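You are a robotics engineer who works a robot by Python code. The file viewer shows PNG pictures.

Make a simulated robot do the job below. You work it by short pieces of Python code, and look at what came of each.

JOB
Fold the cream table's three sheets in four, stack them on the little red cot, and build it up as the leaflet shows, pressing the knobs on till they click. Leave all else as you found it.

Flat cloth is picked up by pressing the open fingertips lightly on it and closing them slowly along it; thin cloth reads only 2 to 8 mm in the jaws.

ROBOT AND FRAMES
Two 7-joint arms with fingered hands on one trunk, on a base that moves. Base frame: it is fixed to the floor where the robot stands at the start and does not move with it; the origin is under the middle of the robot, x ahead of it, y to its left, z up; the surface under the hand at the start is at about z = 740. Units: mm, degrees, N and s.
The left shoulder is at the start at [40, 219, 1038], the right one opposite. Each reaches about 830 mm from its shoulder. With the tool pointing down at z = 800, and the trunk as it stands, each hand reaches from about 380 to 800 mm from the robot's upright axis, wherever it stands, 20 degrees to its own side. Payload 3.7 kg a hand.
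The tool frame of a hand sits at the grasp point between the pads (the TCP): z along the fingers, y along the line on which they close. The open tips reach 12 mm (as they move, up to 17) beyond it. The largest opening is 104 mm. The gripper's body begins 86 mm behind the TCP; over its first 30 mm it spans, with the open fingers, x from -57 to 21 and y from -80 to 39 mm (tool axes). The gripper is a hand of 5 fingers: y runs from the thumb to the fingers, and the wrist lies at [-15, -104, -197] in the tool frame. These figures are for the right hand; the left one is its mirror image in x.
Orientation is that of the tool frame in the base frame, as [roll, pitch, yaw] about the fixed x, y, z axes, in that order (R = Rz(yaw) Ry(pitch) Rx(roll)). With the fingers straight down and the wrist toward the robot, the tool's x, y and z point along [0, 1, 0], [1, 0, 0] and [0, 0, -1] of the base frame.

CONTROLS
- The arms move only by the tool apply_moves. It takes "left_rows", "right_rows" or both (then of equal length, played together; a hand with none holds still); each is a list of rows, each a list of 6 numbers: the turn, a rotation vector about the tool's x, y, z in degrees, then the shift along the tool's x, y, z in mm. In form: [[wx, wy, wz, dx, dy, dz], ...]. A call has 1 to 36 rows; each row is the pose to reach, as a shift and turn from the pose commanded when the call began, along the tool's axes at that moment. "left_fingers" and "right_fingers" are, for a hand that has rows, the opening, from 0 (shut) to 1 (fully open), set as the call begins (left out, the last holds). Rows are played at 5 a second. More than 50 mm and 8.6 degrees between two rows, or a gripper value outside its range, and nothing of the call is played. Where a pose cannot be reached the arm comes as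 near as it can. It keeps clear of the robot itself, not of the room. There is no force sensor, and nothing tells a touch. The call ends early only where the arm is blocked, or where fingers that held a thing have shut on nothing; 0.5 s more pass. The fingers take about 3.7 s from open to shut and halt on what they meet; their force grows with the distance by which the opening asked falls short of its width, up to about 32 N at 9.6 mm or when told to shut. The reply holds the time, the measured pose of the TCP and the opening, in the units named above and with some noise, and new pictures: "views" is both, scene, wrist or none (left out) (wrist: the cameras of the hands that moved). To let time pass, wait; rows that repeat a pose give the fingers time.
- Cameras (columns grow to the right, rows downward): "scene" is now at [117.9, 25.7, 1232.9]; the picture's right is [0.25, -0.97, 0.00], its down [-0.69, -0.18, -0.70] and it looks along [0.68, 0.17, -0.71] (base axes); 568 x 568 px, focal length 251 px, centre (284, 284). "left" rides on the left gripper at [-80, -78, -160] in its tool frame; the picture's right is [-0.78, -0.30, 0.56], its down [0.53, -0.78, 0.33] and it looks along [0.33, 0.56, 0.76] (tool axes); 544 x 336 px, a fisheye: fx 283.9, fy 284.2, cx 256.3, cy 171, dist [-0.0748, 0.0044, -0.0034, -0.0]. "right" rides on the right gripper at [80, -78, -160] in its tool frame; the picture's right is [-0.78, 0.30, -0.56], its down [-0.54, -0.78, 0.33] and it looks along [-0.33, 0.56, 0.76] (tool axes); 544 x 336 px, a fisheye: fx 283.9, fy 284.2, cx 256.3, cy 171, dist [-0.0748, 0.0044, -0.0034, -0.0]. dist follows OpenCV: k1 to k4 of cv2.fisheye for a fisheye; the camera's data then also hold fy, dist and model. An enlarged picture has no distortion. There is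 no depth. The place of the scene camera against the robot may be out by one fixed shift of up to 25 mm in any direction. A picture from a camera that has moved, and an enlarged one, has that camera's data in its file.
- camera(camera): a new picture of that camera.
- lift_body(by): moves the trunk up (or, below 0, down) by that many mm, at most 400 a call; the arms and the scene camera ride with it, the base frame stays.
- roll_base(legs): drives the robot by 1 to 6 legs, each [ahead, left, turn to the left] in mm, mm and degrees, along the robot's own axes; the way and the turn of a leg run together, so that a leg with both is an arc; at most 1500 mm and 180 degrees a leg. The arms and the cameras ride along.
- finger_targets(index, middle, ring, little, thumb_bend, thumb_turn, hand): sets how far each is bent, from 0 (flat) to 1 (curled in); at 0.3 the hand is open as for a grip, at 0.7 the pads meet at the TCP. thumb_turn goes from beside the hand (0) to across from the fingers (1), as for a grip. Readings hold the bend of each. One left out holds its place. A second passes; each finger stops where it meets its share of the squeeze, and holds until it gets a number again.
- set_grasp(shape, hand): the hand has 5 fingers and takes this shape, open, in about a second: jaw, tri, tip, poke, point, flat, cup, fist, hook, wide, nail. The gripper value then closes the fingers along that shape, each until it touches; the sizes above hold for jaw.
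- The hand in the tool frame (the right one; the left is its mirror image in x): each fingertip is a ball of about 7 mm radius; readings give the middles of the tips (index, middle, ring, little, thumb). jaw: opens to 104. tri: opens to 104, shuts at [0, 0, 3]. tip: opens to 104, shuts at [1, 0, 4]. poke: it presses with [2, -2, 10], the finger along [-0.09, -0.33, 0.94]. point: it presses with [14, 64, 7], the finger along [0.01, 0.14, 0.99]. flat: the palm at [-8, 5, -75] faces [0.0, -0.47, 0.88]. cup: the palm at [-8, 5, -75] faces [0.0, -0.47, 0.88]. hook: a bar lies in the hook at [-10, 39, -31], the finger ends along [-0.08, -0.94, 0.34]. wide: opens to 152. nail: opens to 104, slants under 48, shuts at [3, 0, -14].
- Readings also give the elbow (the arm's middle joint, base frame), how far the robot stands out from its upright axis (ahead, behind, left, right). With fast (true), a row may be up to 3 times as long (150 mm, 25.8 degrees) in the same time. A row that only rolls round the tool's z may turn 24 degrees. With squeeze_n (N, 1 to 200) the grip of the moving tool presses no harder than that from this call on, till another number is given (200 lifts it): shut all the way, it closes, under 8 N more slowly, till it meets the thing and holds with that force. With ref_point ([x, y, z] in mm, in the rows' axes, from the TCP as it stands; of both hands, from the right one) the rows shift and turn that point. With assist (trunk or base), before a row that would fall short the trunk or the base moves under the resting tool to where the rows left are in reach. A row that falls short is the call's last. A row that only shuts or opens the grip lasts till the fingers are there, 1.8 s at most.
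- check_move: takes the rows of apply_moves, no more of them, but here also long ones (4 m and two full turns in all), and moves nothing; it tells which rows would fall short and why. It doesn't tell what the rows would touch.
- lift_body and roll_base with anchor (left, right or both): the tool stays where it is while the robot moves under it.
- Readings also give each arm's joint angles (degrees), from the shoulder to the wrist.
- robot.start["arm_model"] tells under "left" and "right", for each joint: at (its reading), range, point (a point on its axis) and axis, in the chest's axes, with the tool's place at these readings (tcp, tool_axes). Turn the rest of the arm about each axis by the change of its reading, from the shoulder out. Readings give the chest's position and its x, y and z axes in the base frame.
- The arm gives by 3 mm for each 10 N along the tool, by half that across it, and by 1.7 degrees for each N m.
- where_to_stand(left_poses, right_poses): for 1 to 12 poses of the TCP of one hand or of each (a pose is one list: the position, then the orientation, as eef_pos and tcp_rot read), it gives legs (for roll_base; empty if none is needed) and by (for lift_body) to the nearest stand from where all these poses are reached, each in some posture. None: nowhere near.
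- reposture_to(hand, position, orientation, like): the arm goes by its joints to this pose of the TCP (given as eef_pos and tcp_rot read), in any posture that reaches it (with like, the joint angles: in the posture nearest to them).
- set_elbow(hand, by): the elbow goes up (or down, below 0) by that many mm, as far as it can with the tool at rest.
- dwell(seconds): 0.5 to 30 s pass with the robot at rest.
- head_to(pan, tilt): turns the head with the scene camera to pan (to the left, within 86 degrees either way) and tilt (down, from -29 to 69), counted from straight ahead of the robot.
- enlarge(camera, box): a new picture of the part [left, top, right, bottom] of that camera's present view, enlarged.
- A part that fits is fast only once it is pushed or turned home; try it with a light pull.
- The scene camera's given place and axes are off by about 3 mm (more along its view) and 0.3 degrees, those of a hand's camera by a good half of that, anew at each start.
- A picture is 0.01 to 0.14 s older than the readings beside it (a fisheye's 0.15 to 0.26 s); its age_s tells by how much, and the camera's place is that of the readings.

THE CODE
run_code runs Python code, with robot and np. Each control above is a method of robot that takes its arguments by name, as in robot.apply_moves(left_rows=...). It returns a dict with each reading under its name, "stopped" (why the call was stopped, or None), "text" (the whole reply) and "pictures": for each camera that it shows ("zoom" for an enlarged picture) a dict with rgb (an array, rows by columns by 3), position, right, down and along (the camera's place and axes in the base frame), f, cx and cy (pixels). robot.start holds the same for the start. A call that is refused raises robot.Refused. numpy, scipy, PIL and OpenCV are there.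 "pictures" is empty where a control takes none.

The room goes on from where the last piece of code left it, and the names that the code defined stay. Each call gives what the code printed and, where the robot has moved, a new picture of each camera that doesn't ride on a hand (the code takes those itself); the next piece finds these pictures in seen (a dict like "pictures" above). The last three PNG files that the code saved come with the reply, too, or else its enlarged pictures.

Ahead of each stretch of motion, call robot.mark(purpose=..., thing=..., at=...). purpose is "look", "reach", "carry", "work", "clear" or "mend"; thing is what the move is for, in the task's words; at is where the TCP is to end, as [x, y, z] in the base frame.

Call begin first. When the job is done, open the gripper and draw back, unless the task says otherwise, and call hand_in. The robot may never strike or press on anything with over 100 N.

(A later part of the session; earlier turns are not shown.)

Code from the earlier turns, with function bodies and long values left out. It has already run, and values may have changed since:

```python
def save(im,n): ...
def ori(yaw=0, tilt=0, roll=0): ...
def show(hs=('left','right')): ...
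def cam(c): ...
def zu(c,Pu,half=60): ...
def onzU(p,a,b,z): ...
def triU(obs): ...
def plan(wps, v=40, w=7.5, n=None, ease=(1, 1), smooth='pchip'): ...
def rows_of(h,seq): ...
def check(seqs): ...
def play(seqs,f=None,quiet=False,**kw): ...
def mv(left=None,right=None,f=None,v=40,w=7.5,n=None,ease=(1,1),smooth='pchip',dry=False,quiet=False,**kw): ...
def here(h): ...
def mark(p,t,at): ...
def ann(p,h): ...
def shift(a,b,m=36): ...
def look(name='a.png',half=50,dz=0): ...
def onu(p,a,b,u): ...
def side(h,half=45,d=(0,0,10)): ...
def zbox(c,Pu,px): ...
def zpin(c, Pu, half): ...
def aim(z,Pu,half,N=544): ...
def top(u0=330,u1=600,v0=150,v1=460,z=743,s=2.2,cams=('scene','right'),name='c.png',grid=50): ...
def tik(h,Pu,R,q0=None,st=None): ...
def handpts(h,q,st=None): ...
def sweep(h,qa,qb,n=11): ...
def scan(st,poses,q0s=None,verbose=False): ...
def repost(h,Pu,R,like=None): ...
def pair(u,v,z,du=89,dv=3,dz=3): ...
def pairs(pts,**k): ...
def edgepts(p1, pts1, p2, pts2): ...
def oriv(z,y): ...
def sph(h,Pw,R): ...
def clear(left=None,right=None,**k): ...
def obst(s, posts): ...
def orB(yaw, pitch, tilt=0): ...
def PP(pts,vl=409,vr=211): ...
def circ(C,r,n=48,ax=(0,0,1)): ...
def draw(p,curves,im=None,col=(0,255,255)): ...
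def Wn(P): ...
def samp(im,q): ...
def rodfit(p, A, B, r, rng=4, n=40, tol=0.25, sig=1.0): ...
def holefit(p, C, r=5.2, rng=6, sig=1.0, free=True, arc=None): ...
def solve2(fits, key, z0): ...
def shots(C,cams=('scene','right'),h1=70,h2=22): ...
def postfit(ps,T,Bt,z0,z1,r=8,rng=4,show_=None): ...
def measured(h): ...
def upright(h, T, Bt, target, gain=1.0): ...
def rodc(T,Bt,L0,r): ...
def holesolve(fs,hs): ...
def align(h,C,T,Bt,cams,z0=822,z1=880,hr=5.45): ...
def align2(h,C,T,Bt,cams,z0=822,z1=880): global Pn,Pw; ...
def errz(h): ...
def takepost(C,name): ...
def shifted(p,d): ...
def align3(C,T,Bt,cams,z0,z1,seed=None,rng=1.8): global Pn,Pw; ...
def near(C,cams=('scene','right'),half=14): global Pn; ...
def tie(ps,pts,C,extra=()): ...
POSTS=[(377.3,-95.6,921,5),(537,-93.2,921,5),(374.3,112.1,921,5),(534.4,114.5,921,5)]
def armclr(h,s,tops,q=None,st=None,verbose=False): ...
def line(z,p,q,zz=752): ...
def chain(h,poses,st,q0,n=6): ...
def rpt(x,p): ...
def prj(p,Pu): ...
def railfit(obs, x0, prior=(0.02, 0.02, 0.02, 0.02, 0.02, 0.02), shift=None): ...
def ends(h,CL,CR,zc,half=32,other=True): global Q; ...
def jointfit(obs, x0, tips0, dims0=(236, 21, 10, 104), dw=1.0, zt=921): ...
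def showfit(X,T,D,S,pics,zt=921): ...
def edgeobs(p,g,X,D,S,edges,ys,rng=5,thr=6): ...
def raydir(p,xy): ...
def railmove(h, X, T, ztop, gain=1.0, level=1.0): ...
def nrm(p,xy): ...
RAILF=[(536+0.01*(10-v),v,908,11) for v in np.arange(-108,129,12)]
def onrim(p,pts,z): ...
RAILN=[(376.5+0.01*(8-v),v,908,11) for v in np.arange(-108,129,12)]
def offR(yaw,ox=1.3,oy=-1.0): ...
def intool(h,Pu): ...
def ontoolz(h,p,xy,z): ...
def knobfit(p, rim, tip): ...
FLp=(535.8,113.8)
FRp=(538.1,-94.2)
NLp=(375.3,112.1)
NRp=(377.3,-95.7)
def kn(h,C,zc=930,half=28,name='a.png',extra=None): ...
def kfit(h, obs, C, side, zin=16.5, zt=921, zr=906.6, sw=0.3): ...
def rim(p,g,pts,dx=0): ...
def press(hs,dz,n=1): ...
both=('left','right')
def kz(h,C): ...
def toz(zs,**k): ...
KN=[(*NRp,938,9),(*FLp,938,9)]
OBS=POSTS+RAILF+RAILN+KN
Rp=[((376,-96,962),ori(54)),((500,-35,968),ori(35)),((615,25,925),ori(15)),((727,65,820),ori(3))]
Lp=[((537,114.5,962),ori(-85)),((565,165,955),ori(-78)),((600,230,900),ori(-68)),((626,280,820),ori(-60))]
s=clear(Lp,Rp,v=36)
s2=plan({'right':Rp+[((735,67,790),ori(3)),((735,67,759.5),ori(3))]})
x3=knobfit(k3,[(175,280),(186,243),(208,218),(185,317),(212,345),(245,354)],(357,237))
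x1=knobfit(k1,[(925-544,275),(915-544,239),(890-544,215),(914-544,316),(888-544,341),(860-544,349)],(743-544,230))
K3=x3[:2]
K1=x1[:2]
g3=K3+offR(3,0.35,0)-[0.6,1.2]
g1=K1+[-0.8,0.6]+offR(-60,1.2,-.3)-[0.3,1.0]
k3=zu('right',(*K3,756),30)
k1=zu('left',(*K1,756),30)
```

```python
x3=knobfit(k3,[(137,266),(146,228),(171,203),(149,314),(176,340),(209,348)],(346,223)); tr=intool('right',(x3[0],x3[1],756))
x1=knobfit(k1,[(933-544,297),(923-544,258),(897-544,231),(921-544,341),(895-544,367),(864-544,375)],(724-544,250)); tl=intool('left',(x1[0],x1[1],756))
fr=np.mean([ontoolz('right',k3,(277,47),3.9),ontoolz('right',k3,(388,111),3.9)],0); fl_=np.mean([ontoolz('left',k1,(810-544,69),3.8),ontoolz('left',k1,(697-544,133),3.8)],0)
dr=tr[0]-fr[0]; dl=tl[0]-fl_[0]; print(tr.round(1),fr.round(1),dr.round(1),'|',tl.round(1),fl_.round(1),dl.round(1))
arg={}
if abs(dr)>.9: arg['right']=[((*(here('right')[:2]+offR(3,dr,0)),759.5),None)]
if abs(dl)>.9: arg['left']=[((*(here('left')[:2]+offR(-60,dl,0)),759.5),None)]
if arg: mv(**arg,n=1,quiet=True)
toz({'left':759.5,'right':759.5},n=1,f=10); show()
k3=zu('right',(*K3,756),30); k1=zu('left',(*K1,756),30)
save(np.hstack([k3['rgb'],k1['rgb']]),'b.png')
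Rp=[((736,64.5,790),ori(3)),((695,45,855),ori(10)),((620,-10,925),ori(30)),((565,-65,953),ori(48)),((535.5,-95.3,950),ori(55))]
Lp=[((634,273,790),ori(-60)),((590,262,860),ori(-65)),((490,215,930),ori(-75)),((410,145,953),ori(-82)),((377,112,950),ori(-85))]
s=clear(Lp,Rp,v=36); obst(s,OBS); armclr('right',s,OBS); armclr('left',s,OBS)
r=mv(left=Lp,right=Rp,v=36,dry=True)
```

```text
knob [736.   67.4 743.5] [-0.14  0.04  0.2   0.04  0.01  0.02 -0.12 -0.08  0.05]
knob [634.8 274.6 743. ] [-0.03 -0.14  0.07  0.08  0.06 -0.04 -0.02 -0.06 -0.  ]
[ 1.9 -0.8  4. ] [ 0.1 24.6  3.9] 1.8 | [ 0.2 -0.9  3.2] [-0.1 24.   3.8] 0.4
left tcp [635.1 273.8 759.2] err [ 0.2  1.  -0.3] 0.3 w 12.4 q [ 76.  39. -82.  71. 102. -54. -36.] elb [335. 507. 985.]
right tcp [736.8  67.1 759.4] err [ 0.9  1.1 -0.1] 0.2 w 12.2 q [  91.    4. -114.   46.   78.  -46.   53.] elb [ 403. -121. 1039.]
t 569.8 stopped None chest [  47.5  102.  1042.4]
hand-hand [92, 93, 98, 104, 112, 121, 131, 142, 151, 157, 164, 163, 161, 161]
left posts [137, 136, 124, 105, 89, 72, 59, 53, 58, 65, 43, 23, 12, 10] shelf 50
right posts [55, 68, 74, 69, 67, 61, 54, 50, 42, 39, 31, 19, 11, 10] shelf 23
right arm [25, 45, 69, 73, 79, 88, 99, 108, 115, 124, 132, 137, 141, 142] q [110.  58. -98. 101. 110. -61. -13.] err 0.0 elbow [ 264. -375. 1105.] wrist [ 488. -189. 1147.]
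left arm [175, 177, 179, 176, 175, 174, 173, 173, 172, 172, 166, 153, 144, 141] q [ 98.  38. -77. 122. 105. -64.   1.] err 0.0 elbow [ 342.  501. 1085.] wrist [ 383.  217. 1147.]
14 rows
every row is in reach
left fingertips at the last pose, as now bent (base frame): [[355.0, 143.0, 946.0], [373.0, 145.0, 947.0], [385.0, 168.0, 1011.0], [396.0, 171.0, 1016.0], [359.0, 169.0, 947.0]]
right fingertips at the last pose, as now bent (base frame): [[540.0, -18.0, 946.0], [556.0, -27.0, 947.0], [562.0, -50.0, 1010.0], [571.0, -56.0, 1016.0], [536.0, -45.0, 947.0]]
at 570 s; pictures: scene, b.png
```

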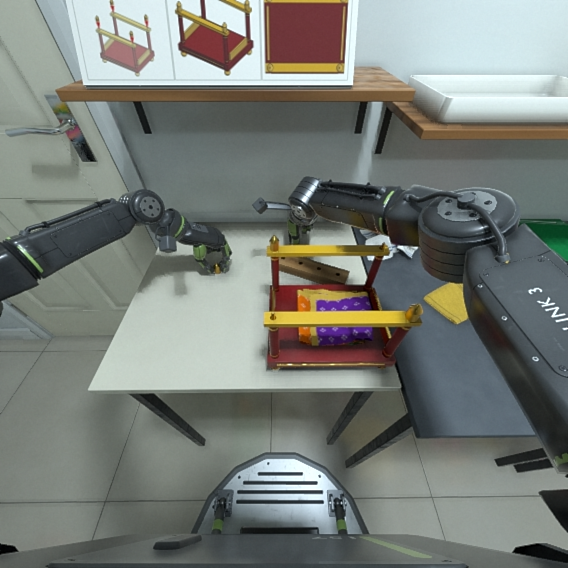

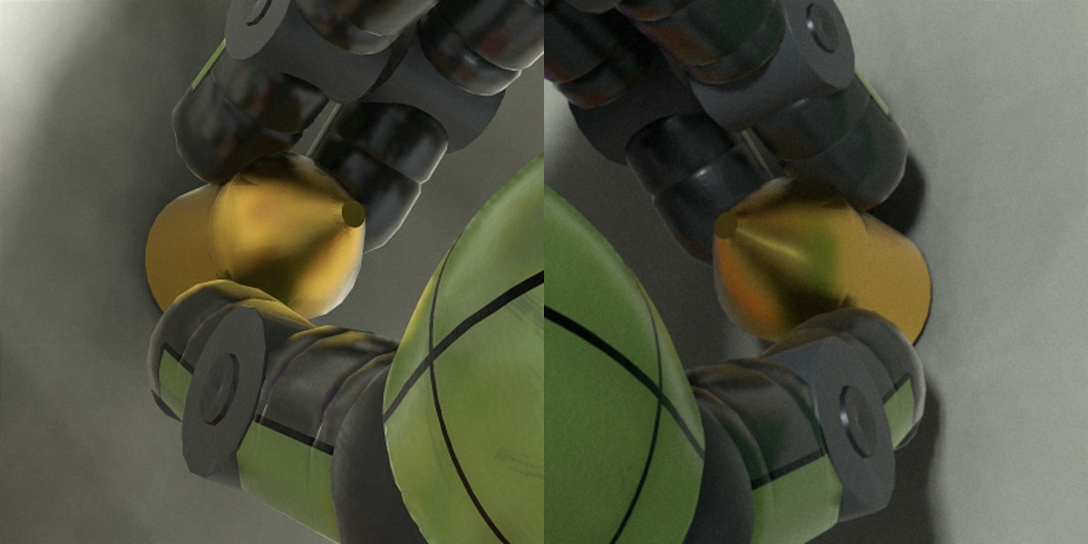

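```python
Rp[0]=((735.5,66,790),ori(3))
mark('carry','knobs to the far right and near left pins',(535.5,-95.3,950))
mv(left=Lp,right=Rp,v=36)
QR=kn('right',FRp,name='a.png',half=32); QL=kn('left',NLp,name='b.png',half=32)
```

```text
left tcp [377.7 113.2 949.2] err [ 0.7  1.2 -0.8] 0.2 w 10.1 q [100.  39. -79. 122. 106. -64.   0.] elb [ 339.  503. 1088.]
right tcp [535.7 -94.6 949.7] err [ 0.2  0.7 -0.3] 0.1 w 11.5 q [110.  57. -98. 100. 110. -61. -13.] elb [ 263. -374. 1105.]
t 573.8 stopped None chest [  45.6  100.3 1040.9]
at 574 s; pictures: scene, a.png, b.png
```

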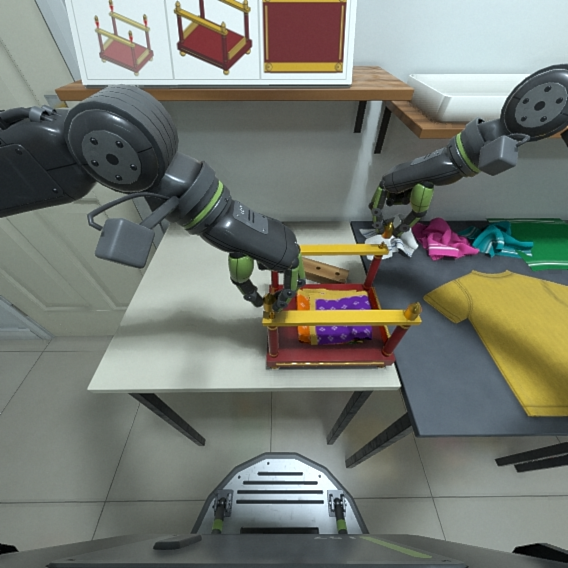

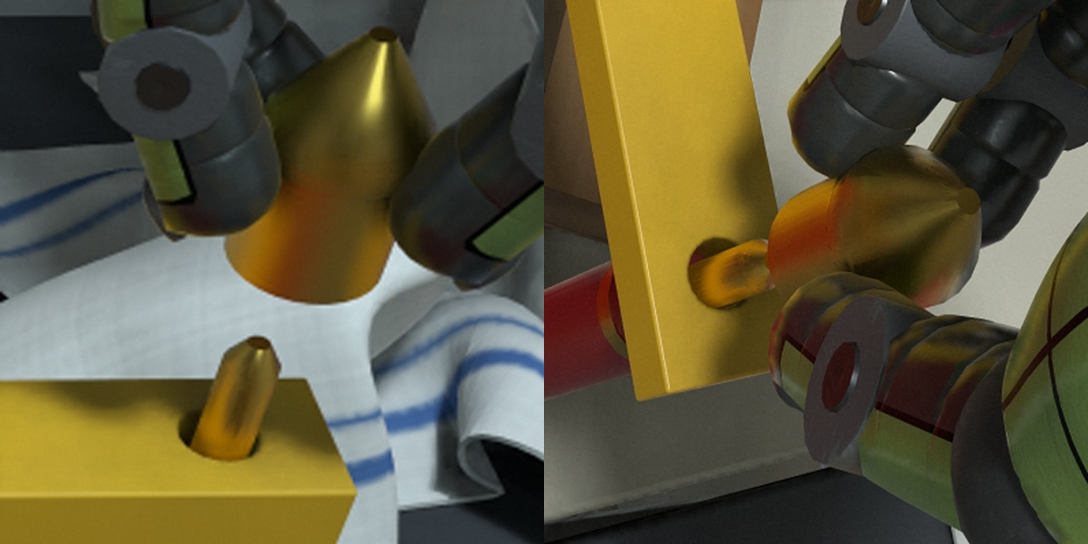

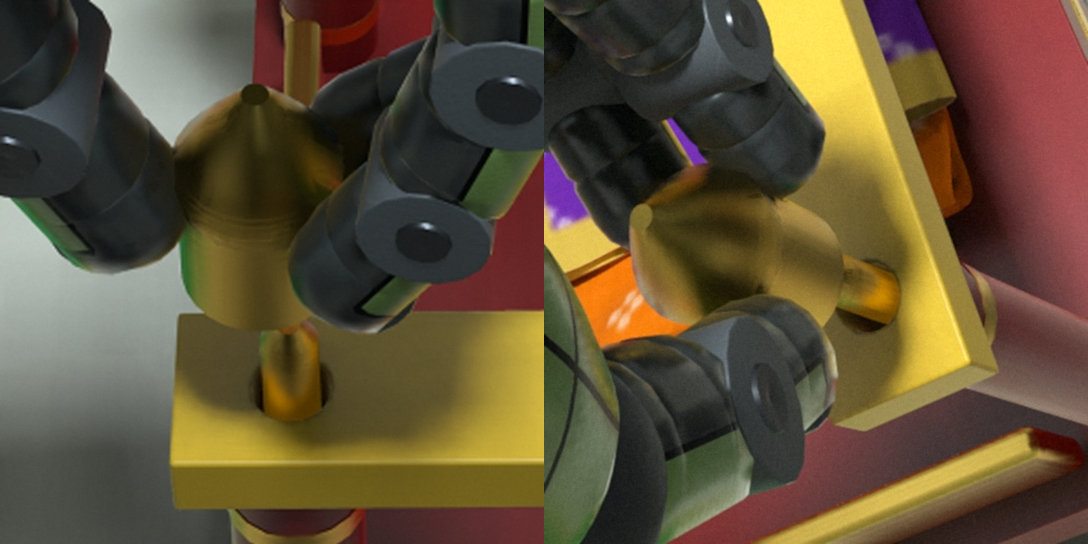

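```python
a,c=QR
oR_=[(a,0,'ktip',0,(383,35)),(a,0,'tip',0,(259,343)),(a,0,'c',(-1,0),(356,493)),(a,0,'c',(1,0),(306,379))]+rim(a,0,[(225,250),(238,274),(265,292),(300,302),(335,303),(365,294),(378,280)])+\
 [(c,1,'ktip',0,(968-544,201)),(c,1,'c',(-1,0),(668-544,395)),(c,1,'c',(-1,-1),(637-544,401))]+rim(c,1,[(767,250),(771,222),(783,203),(770,278)],544)
BR,LR,TR=kfit('right',oR_,np.array(FRp),-1,zin=16.0)
a,c=QL
oL_=[(a,0,'ktip',0,(254,95)),(a,0,'tip',0,(287,323)),(a,0,'c',(1,0),(178,314)),(a,0,'c',(-1,0),(170,464)),(a,0,'c',(-1,-1),(175,508))]+rim(a,0,[(183,275),(192,300),(215,320),(245,330),(275,330),(300,322)])+\
 [(c,1,'ktip',0,(641-544,217)),(c,1,'c',(-1,0),(971-544,364)),(c,1,'c',(-1,-1),(998-544,371)),(c,1,'c',(1,-1),(862-544,430))]+rim(c,1,[(843,275),(837,240),(818,213),(838,305)],544)
BL,LL,TL=kfit('left',oL_,np.array(NLp),1,zin=16.2)
```

```text
right base [538.6 -95.3 933.5] lean [-1.4  1. ] tip [537.8 -93.7] end [ 538.  -106.7] shift [[-2.0, 0.3, 0.2]] rms 0.52 TO GO [-0.8  1.6] +- [0.4 0.3] gap 12.5
left base [375.8 114.1 932.4] lean [-1.3 -1.4] tip [375.9 111.6] end [376.5 125.7] shift [[1.4, 0.9, 2.7]] rms 1.09 TO GO [ 0.1 -2.5] +- [0.4 0.2] gap 11.4
at 574 s; pictures: none, as the robot has not moved
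```

```python
want={'left':measured('left')[0][:2]+[0.1,-2.5],'right':measured('right')[0][:2]+[-0.8,1.6]}
Pl=here('left')+[0.1,-2.3,-9]; Pr=here('right')+[-0.8,1.6,-10]
mark('carry','knobs onto the far right and near left pins',Pr+[0,0,-14])
mv(left=[(tuple(Pl),None)],right=[(tuple(Pr),None)],v=6)
for h in both: print(h,'left to go',(want[h]-measured(h)[0][:2]).round(1))
QR=kn('right',FRp,925,name='a.png',half=32); QL=kn('left',NLp,925,name='b.png',half=32)
```

```text
left tcp [378.1 110.5 940.5] err [ 1.   0.8 -0.5] 0.2 w 9.9 q [ 99.  38. -79. 122. 104. -63.   0.] elb [ 341.  501. 1084.]
right tcp [535.4 -92.9 939.8] err [ 0.7  0.8 -0.2] 0.1 w 11.3 q [110.  57. -98. 101. 110. -60. -13.] elb [ 262. -375. 1101.]
t 575.1 stopped None chest [  45.6  100.2 1040.9]
left left to go [-0.3  0.3]
right left to go [-0.5 -0. ]
at 575 s; pictures: scene, a.png, b.png
```

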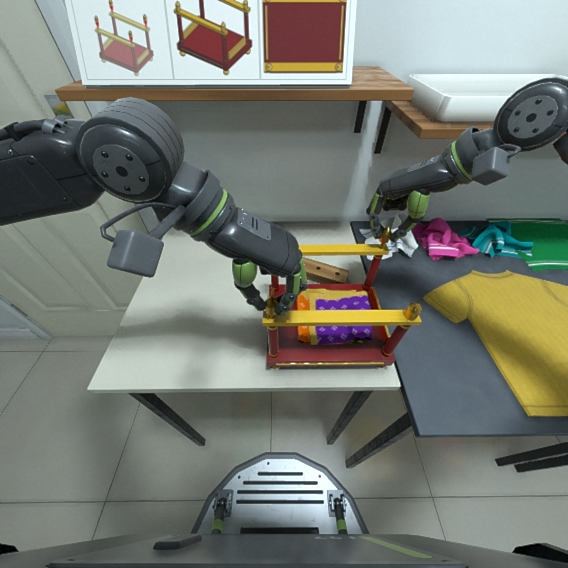

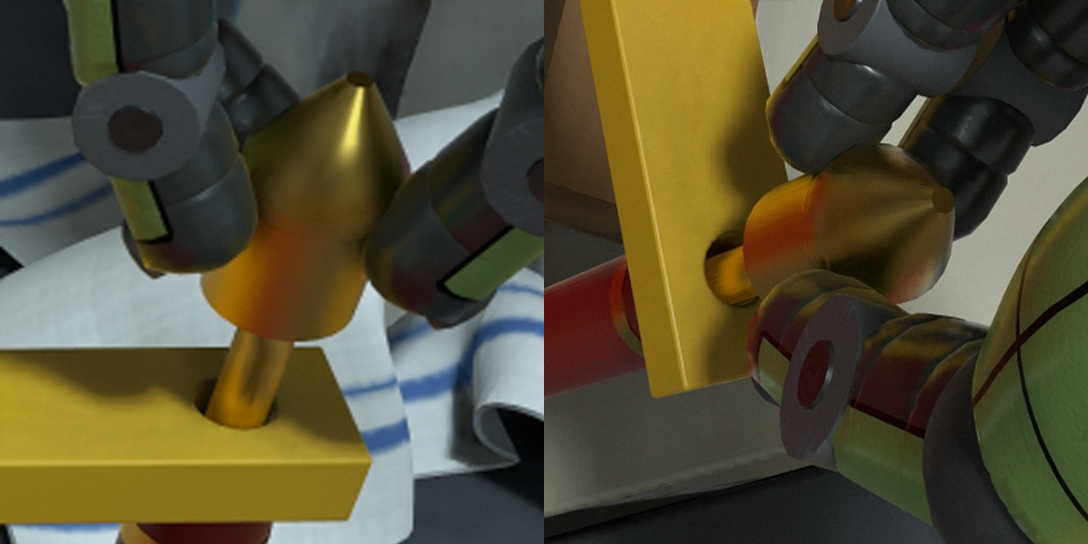

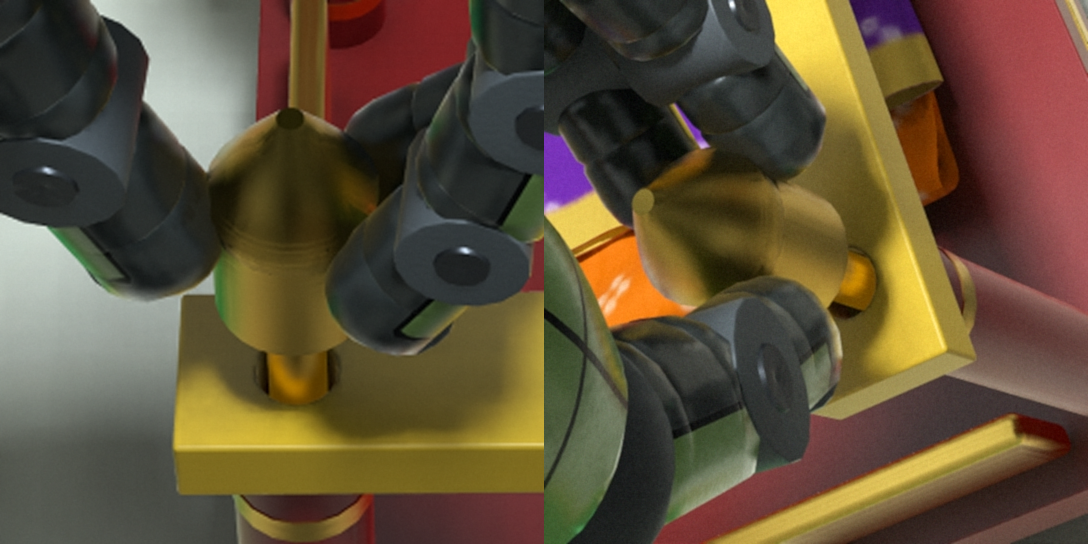

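```python
mv(left=[(tuple(here('left')+[-.2,0,-8]),None)],right=[(tuple(here('right')+[-.4,0,-7.5]),None)],v=5,quiet=True)
print([round(errz(h),1) for h in both])
assert max(errz(h) for h in both)<1.2
toz({'left':925,'right':924.8},v=5); print([round(errz(h),1) for h in both])
assert max(errz(h) for h in both)<1.8
mark('work','press the knobs on',np.r_[here('right')[:2],930])
toz({'left':925,'right':924.8},n=1,f=24)
toz({'left':944,'right':944},v=12)
toz({'left':944,'right':944},n=1,f=3)
Q0=[zu('scene',(*FRp,920),32),zu('scene',(*NLp,920),32)]
press(both,7,3)
for i in range(5):
    hs=[h for h in both if errz(h)<8.3]
    if not hs: break
    press(hs,3.0)
Q1=[zu('scene',(*FRp,920),32),zu('scene',(*NLp,920),32)]
save(np.hstack([Q0[0]['rgb'][:544,:544],Q1[0]['rgb'][:544,:544]]),'a.png'); save(np.hstack([Q0[1]['rgb'][:544,:544],Q1[1]['rgb'][:544,:544]]),'b.png')
save(np.hstack([zu('right',(*FRp,920),32)['rgb'],zu('left',(*NLp,920),32)['rgb']]),'c.png')
```

```text
[np.float64(-0.8), np.float64(-0.1)]
[np.float64(0.5), np.float64(0.3)]
left cmd 937.0 at 941.8 err 4.8 w 5.3 | right cmd 937.0 at 940.9 err 3.9 w 3.7
left cmd 934.0 at 940.0 err 6.0 w 5.5 | right cmd 934.0 at 940.2 err 6.2 w 2.3
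left cmd 931.0 at 939.7 err 8.7 w 5.8 | right cmd 931.0 at 938.2 err 7.2 w 4.1
right cmd 928.0 at 936.1 err 8.1 w 3.9
left cmd 928.0 at 938.8 err 10.8 w 7.4 | right cmd 925.0 at 935.7 err 10.7 w 2.5
at 586 s; pictures: scene, a.png, b.png, c.png
```

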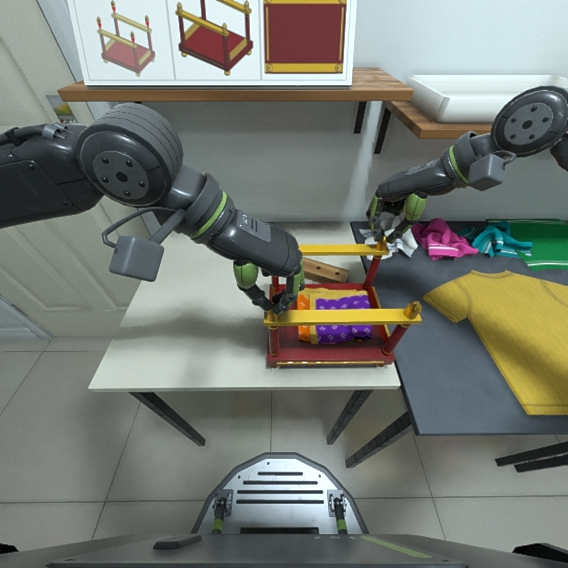

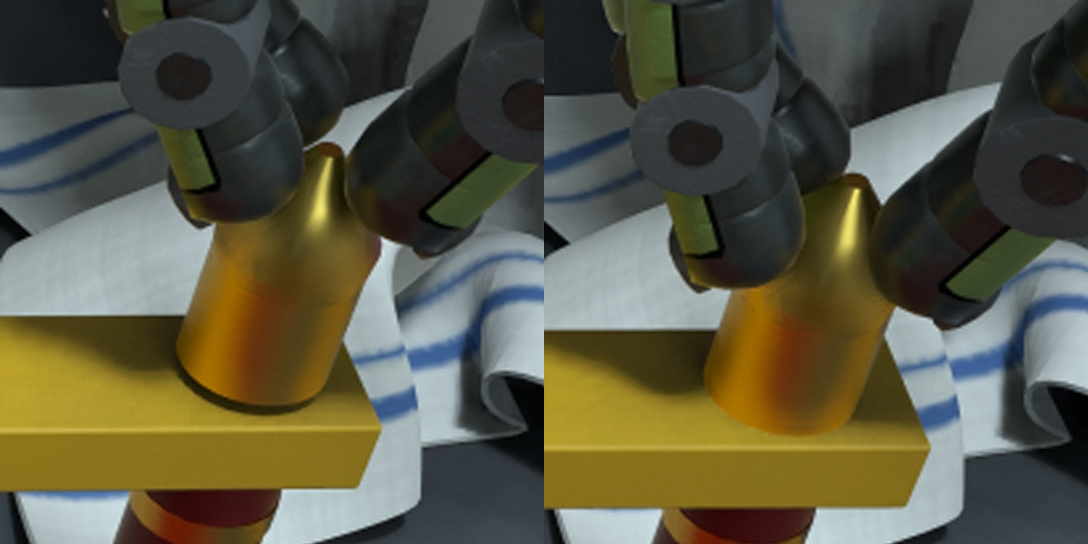

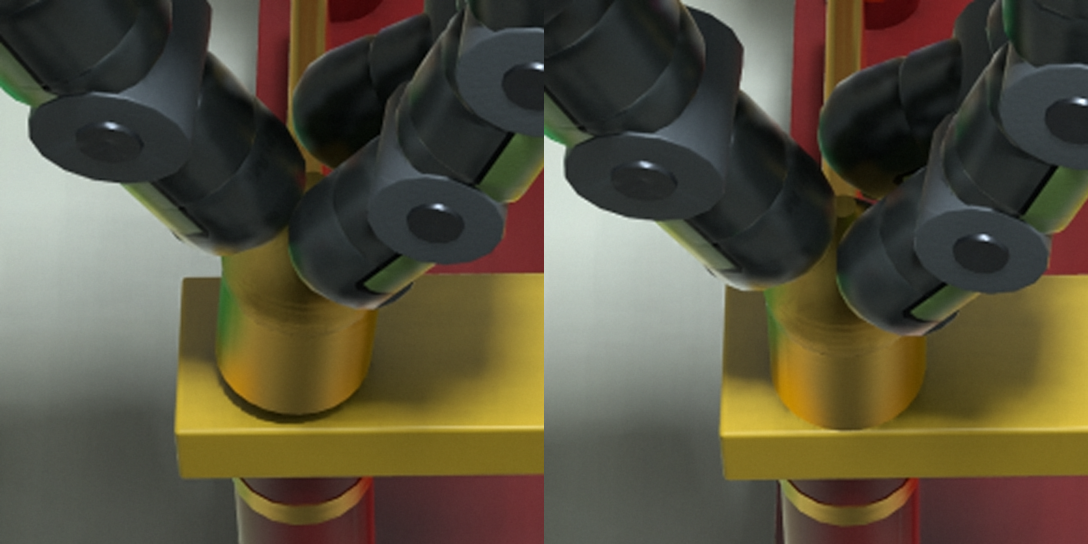

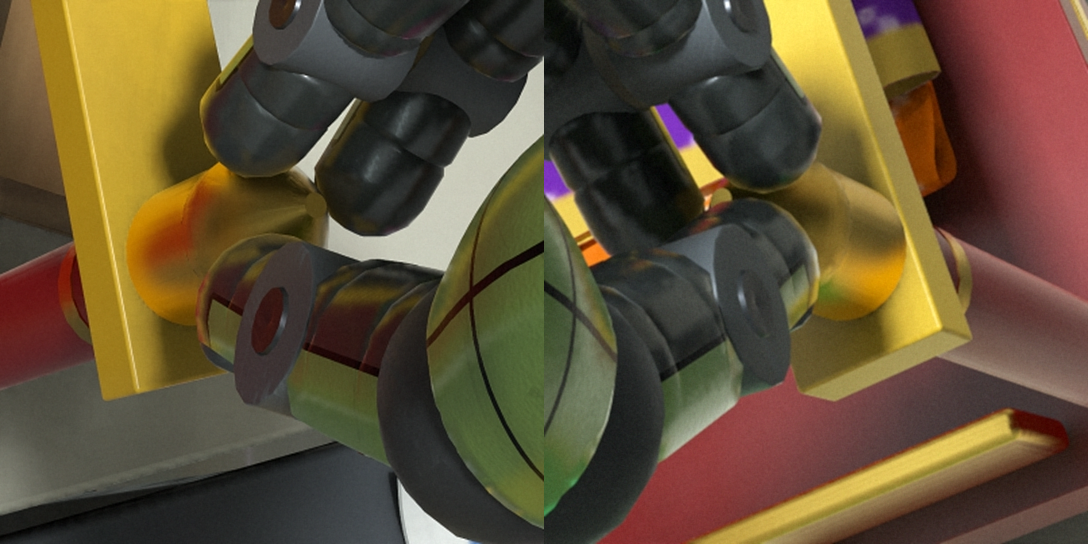

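```python
mark('work','try the knobs with a light pull',np.r_[here('right')[:2],927])
toz({'left':939,'right':937},n=3,f=25)
toz({'left':923.5,'right':923.5},v=8)
toz({'left':923.5,'right':923.5},n=1,f=12.5)
Q0=[zu('scene',(*FRp,905),40),zu('scene',(*NLp,905),40)]
toz({'left':927,'right':927},n=2); show()
Q1=[zu('scene',(*FRp,905),40),zu('scene',(*NLp,905),40)]
save(np.hstack([Q0[0]['rgb'][:544,:544],Q1[0]['rgb'][:544,:544]]),'a.png'); save(np.hstack([Q0[1]['rgb'][:544,:544],Q1[1]['rgb'][:544,:544]]),'b.png')
```

```text
left tcp [378.  110.9 926.6] err [ 1.1  1.2 -0.4] 0.0 w 12.7 q [ 97.  39. -81. 123. 102. -61.   1.] elb [ 340.  503. 1077.]
right tcp [534.9 -92.4 926.6] err [ 0.6  1.3 -0.4] 0.1 w 12.9 q [108.  58. -99. 102. 109. -58. -13.] elb [ 263. -376. 1097.]
t 590.9 stopped None chest [  45.8  100.1 1040.3]
at 591 s; pictures: scene, a.png, b.png
```

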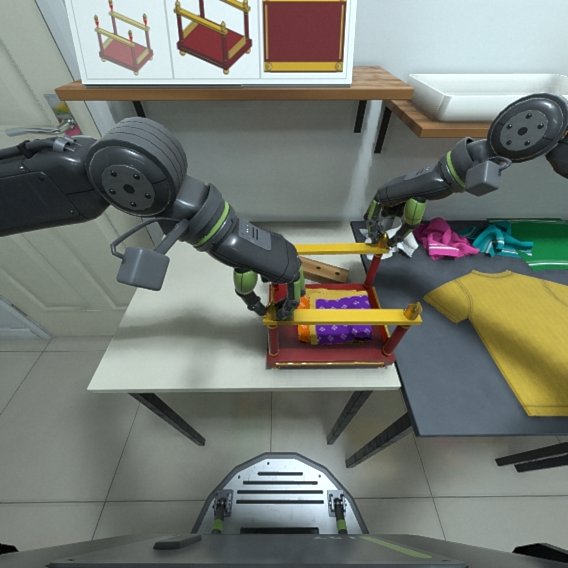

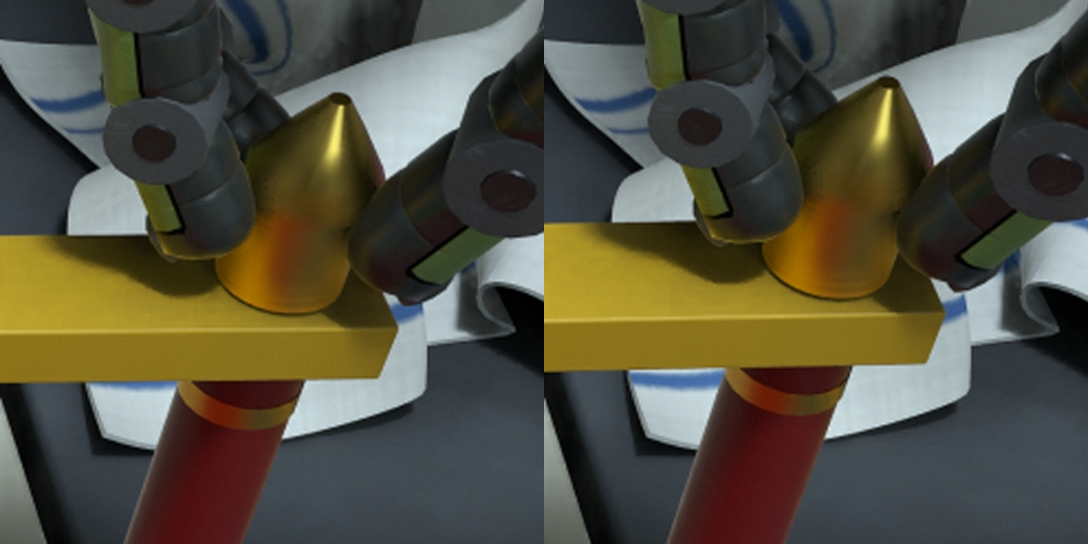

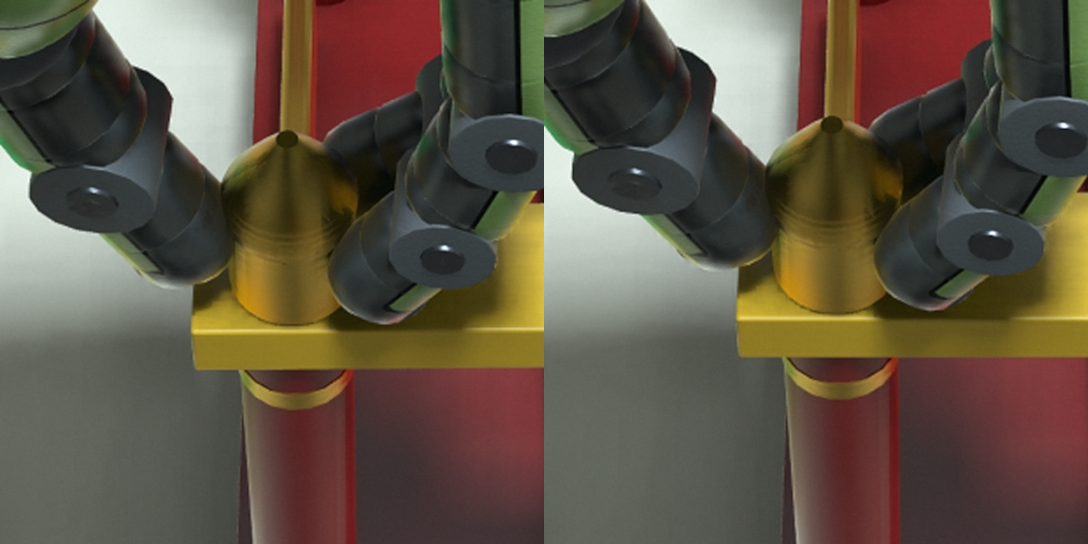

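```python
toz({'left':921.8,'right':921.8},n=2); show()
mark('clear','the finished cot',(470,-235,985))
toz({'left':921.8,'right':921.8},n=1,f=36)
KN=[(*p,938,9) for p in (NRp,FLp,FRp,NLp)]; OBS=POSTS+RAILF+RAILN+KN
Lp=[((377,110.5,966),ori(-85)),((390,200,985),ori(-75)),((410,290,985),ori(-65))]
Rp=[((534.5,-94,966),ori(55)),((505,-165,985),ori(50)),((470,-235,985),ori(45))]
s=clear(Lp,Rp,v=36); obst(s,OBS); armclr('right',s,OBS); armclr('left',s,OBS)
r=mv(left=Lp,right=Rp,v=36,dry=True)
```

```text
left tcp [377.9 110.8 922.3] err [1.  1.1 0.5] 0.0 w 11.3 q [ 97.  39. -81. 123. 102. -61.   1.] elb [ 340.  504. 1075.]
right tcp [534.9 -92.8 922.6] err [0.6 0.9 0.8] 0.1 w 12.0 q [ 110.   58. -101.  102.  109.  -57.  -13.] elb [ 262. -375. 1099.]
t 591.8 stopped None chest [  45.6  100.  1040.1]
hand-hand [157, 158, 181, 228, 283, 340, 388, 418, 430]
left posts [-20, -5, 21, 46, 71, 101, 127, 144, 150] shelf 185
right posts [-19, -5, 21, 42, 62, 85, 106, 119, 123] shelf 68
right arm [105, 127, 154, 173, 192, 209, 219, 226, 229] q [120.  79. -97. 105. 112. -75. -17.] err 0.0 elbow [ 155. -428. 1077.] wrist [ 407. -319. 1182.]
left arm [104, 126, 155, 176, 198, 221, 242, 256, 261] q [101.  68. -74. 121. 114. -74.  -9.] err 0.0 elbow [ 212.  607. 1074.] wrist [ 379.  391. 1182.]
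9 rows
every row is in reach
left fingertips at the last pose, as now bent (base frame): [[380.0, 310.0, 981.0], [395.0, 320.0, 981.0], [392.0, 355.0, 1041.0], [400.0, 363.0, 1047.0], [361.0, 358.0, 982.0]]
right fingertips at the last pose, as now bent (base frame): [[503.0, -153.0, 981.0], [516.0, -164.0, 981.0], [509.0, -200.0, 1041.0], [517.0, -207.0, 1047.0], [477.0, -200.0, 982.0]]
at 593 s; pictures: scene
```

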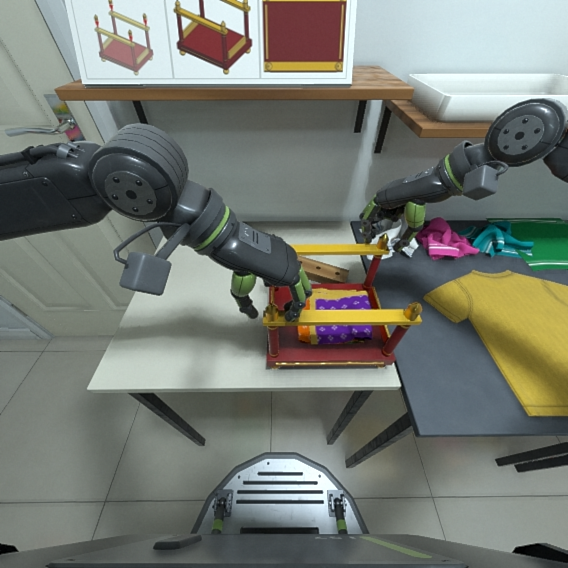

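```python
mv(left=Lp,right=Rp,v=36,f=85)
zc=zu('scene',(455,10,850),165); save(zc['rgb'],'a.png')
feet=[zu('scene',(*p,795),26)['rgb'][:544,:544] for p in (FLp,FRp,NLp,NRp)]
save(np.vstack([np.hstack(feet[:2]),np.hstack(feet[2:])]),'b.png')
tops=[zu('scene',(*p,912),32) for p in (FLp,FRp,NLp,NRp)]
save(np.vstack([np.hstack([t['rgb'][:544,:544] for t in tops[:2]]),np.hstack([t['rgb'][:544,:544] for t in tops[2:]])]),'c.png')
```

```text
left tcp [410.3 291.8 984.5] err [ 0.3  1.8 -0.5] 0.1 w 85.8 q [100.  69. -72. 121. 114. -74.  -9.] elb [ 213.  608. 1071.]
right tcp [ 470.1 -234.3  985.1] err [0.1 0.7 0.1] 0.4 w 85.8 q [119.  80. -96. 105. 112. -75. -17.] elb [ 154. -427. 1077.]
t 595.6 stopped None chest [  44.9  100.4 1040.7]
at 596 s; pictures: scene, a.png, b.png, c.png
```

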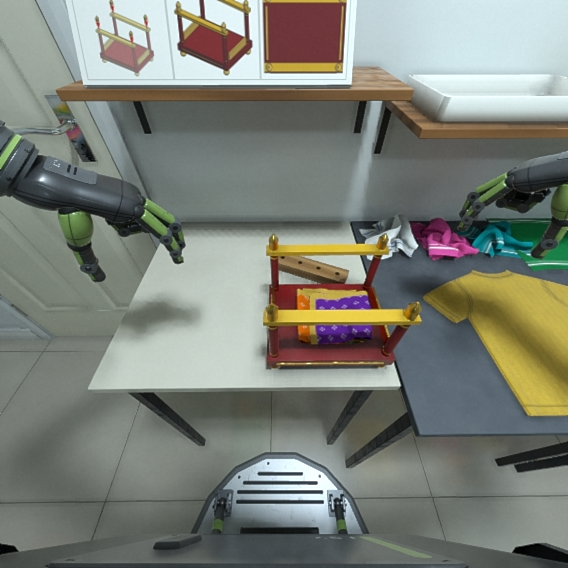

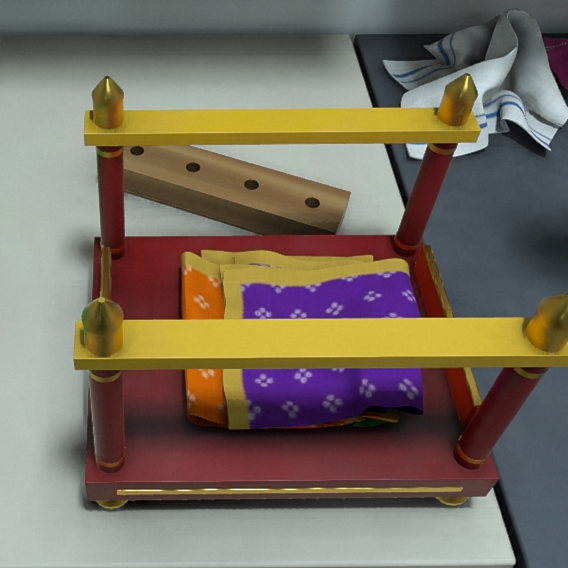

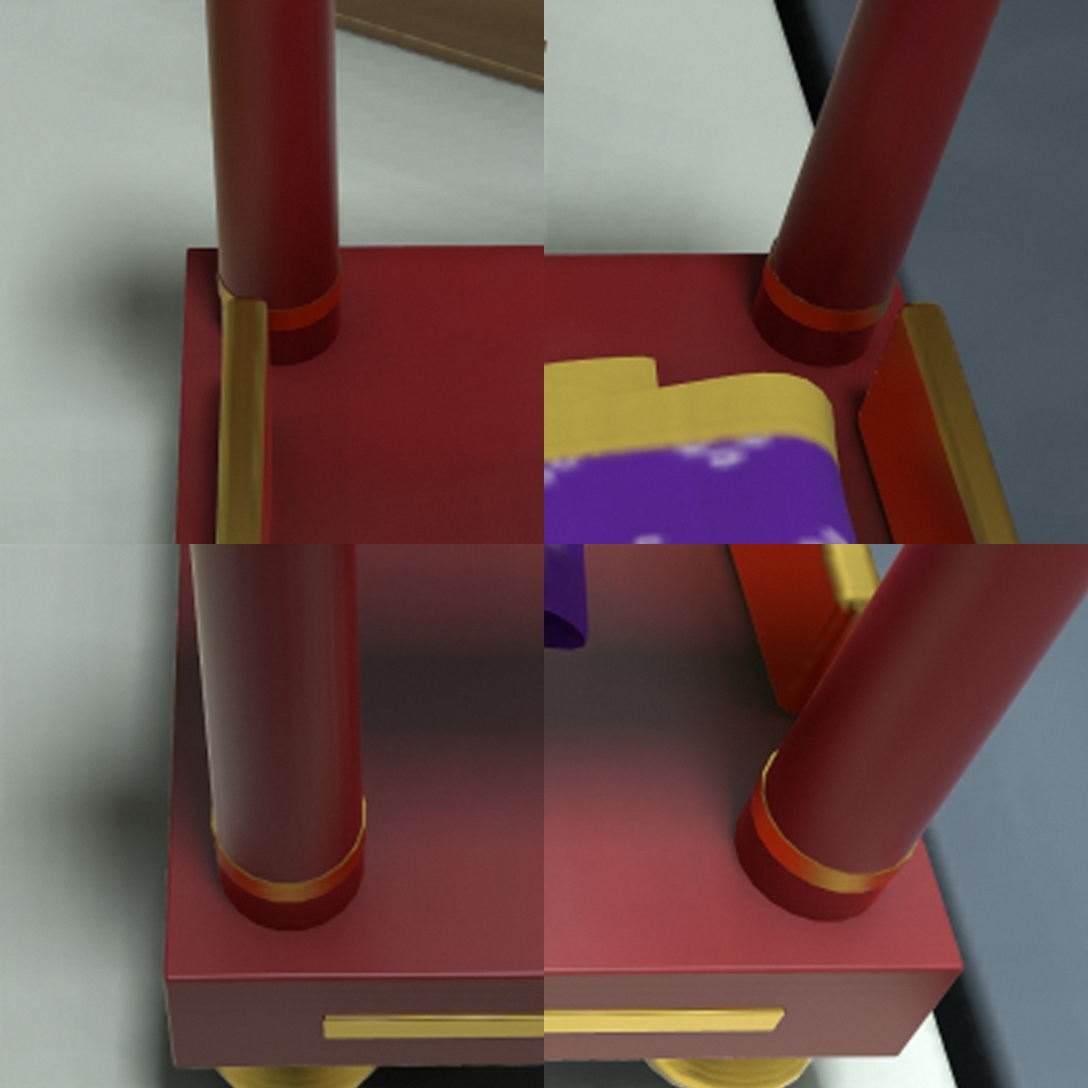

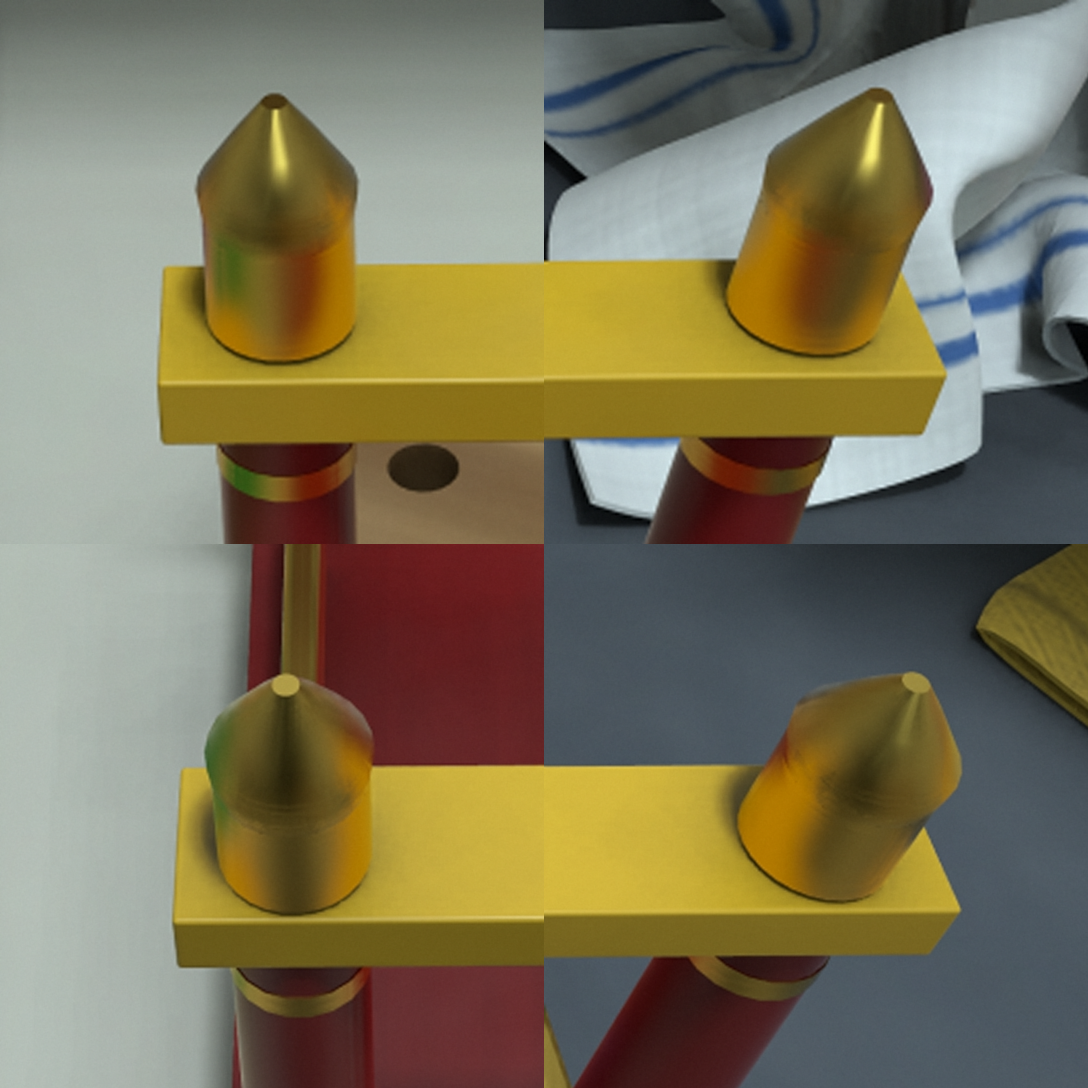

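```python
z=robot.enlarge(camera='scene',box=[75,0,355,90])['pictures']['zoom']; save(z['rgb'],'a.png')
save(np.hstack([robot.start['pictures']['scene']['rgb'],cam('scene')['rgb']]),'b.png')
```

```text
at 596 s; pictures: a.png, b.png
```

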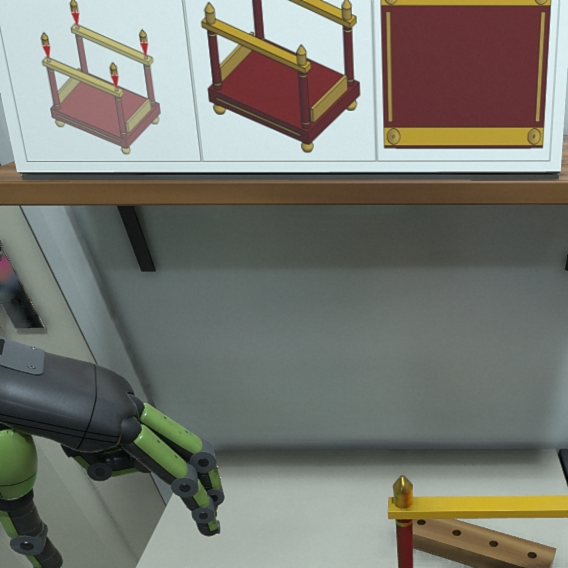

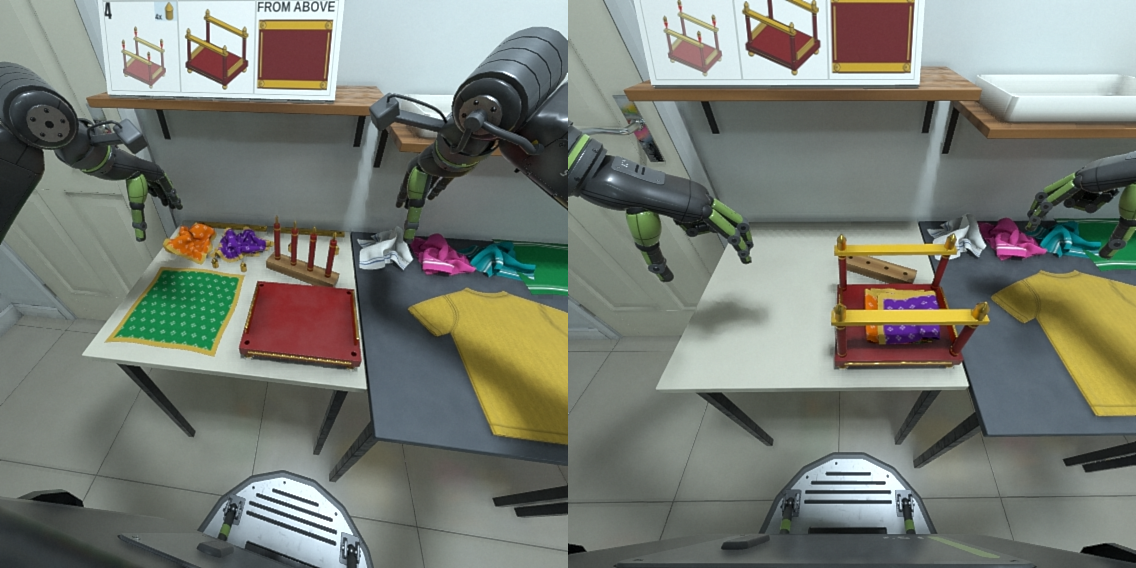

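Request:
hand_in()

```text
Handed in.
```

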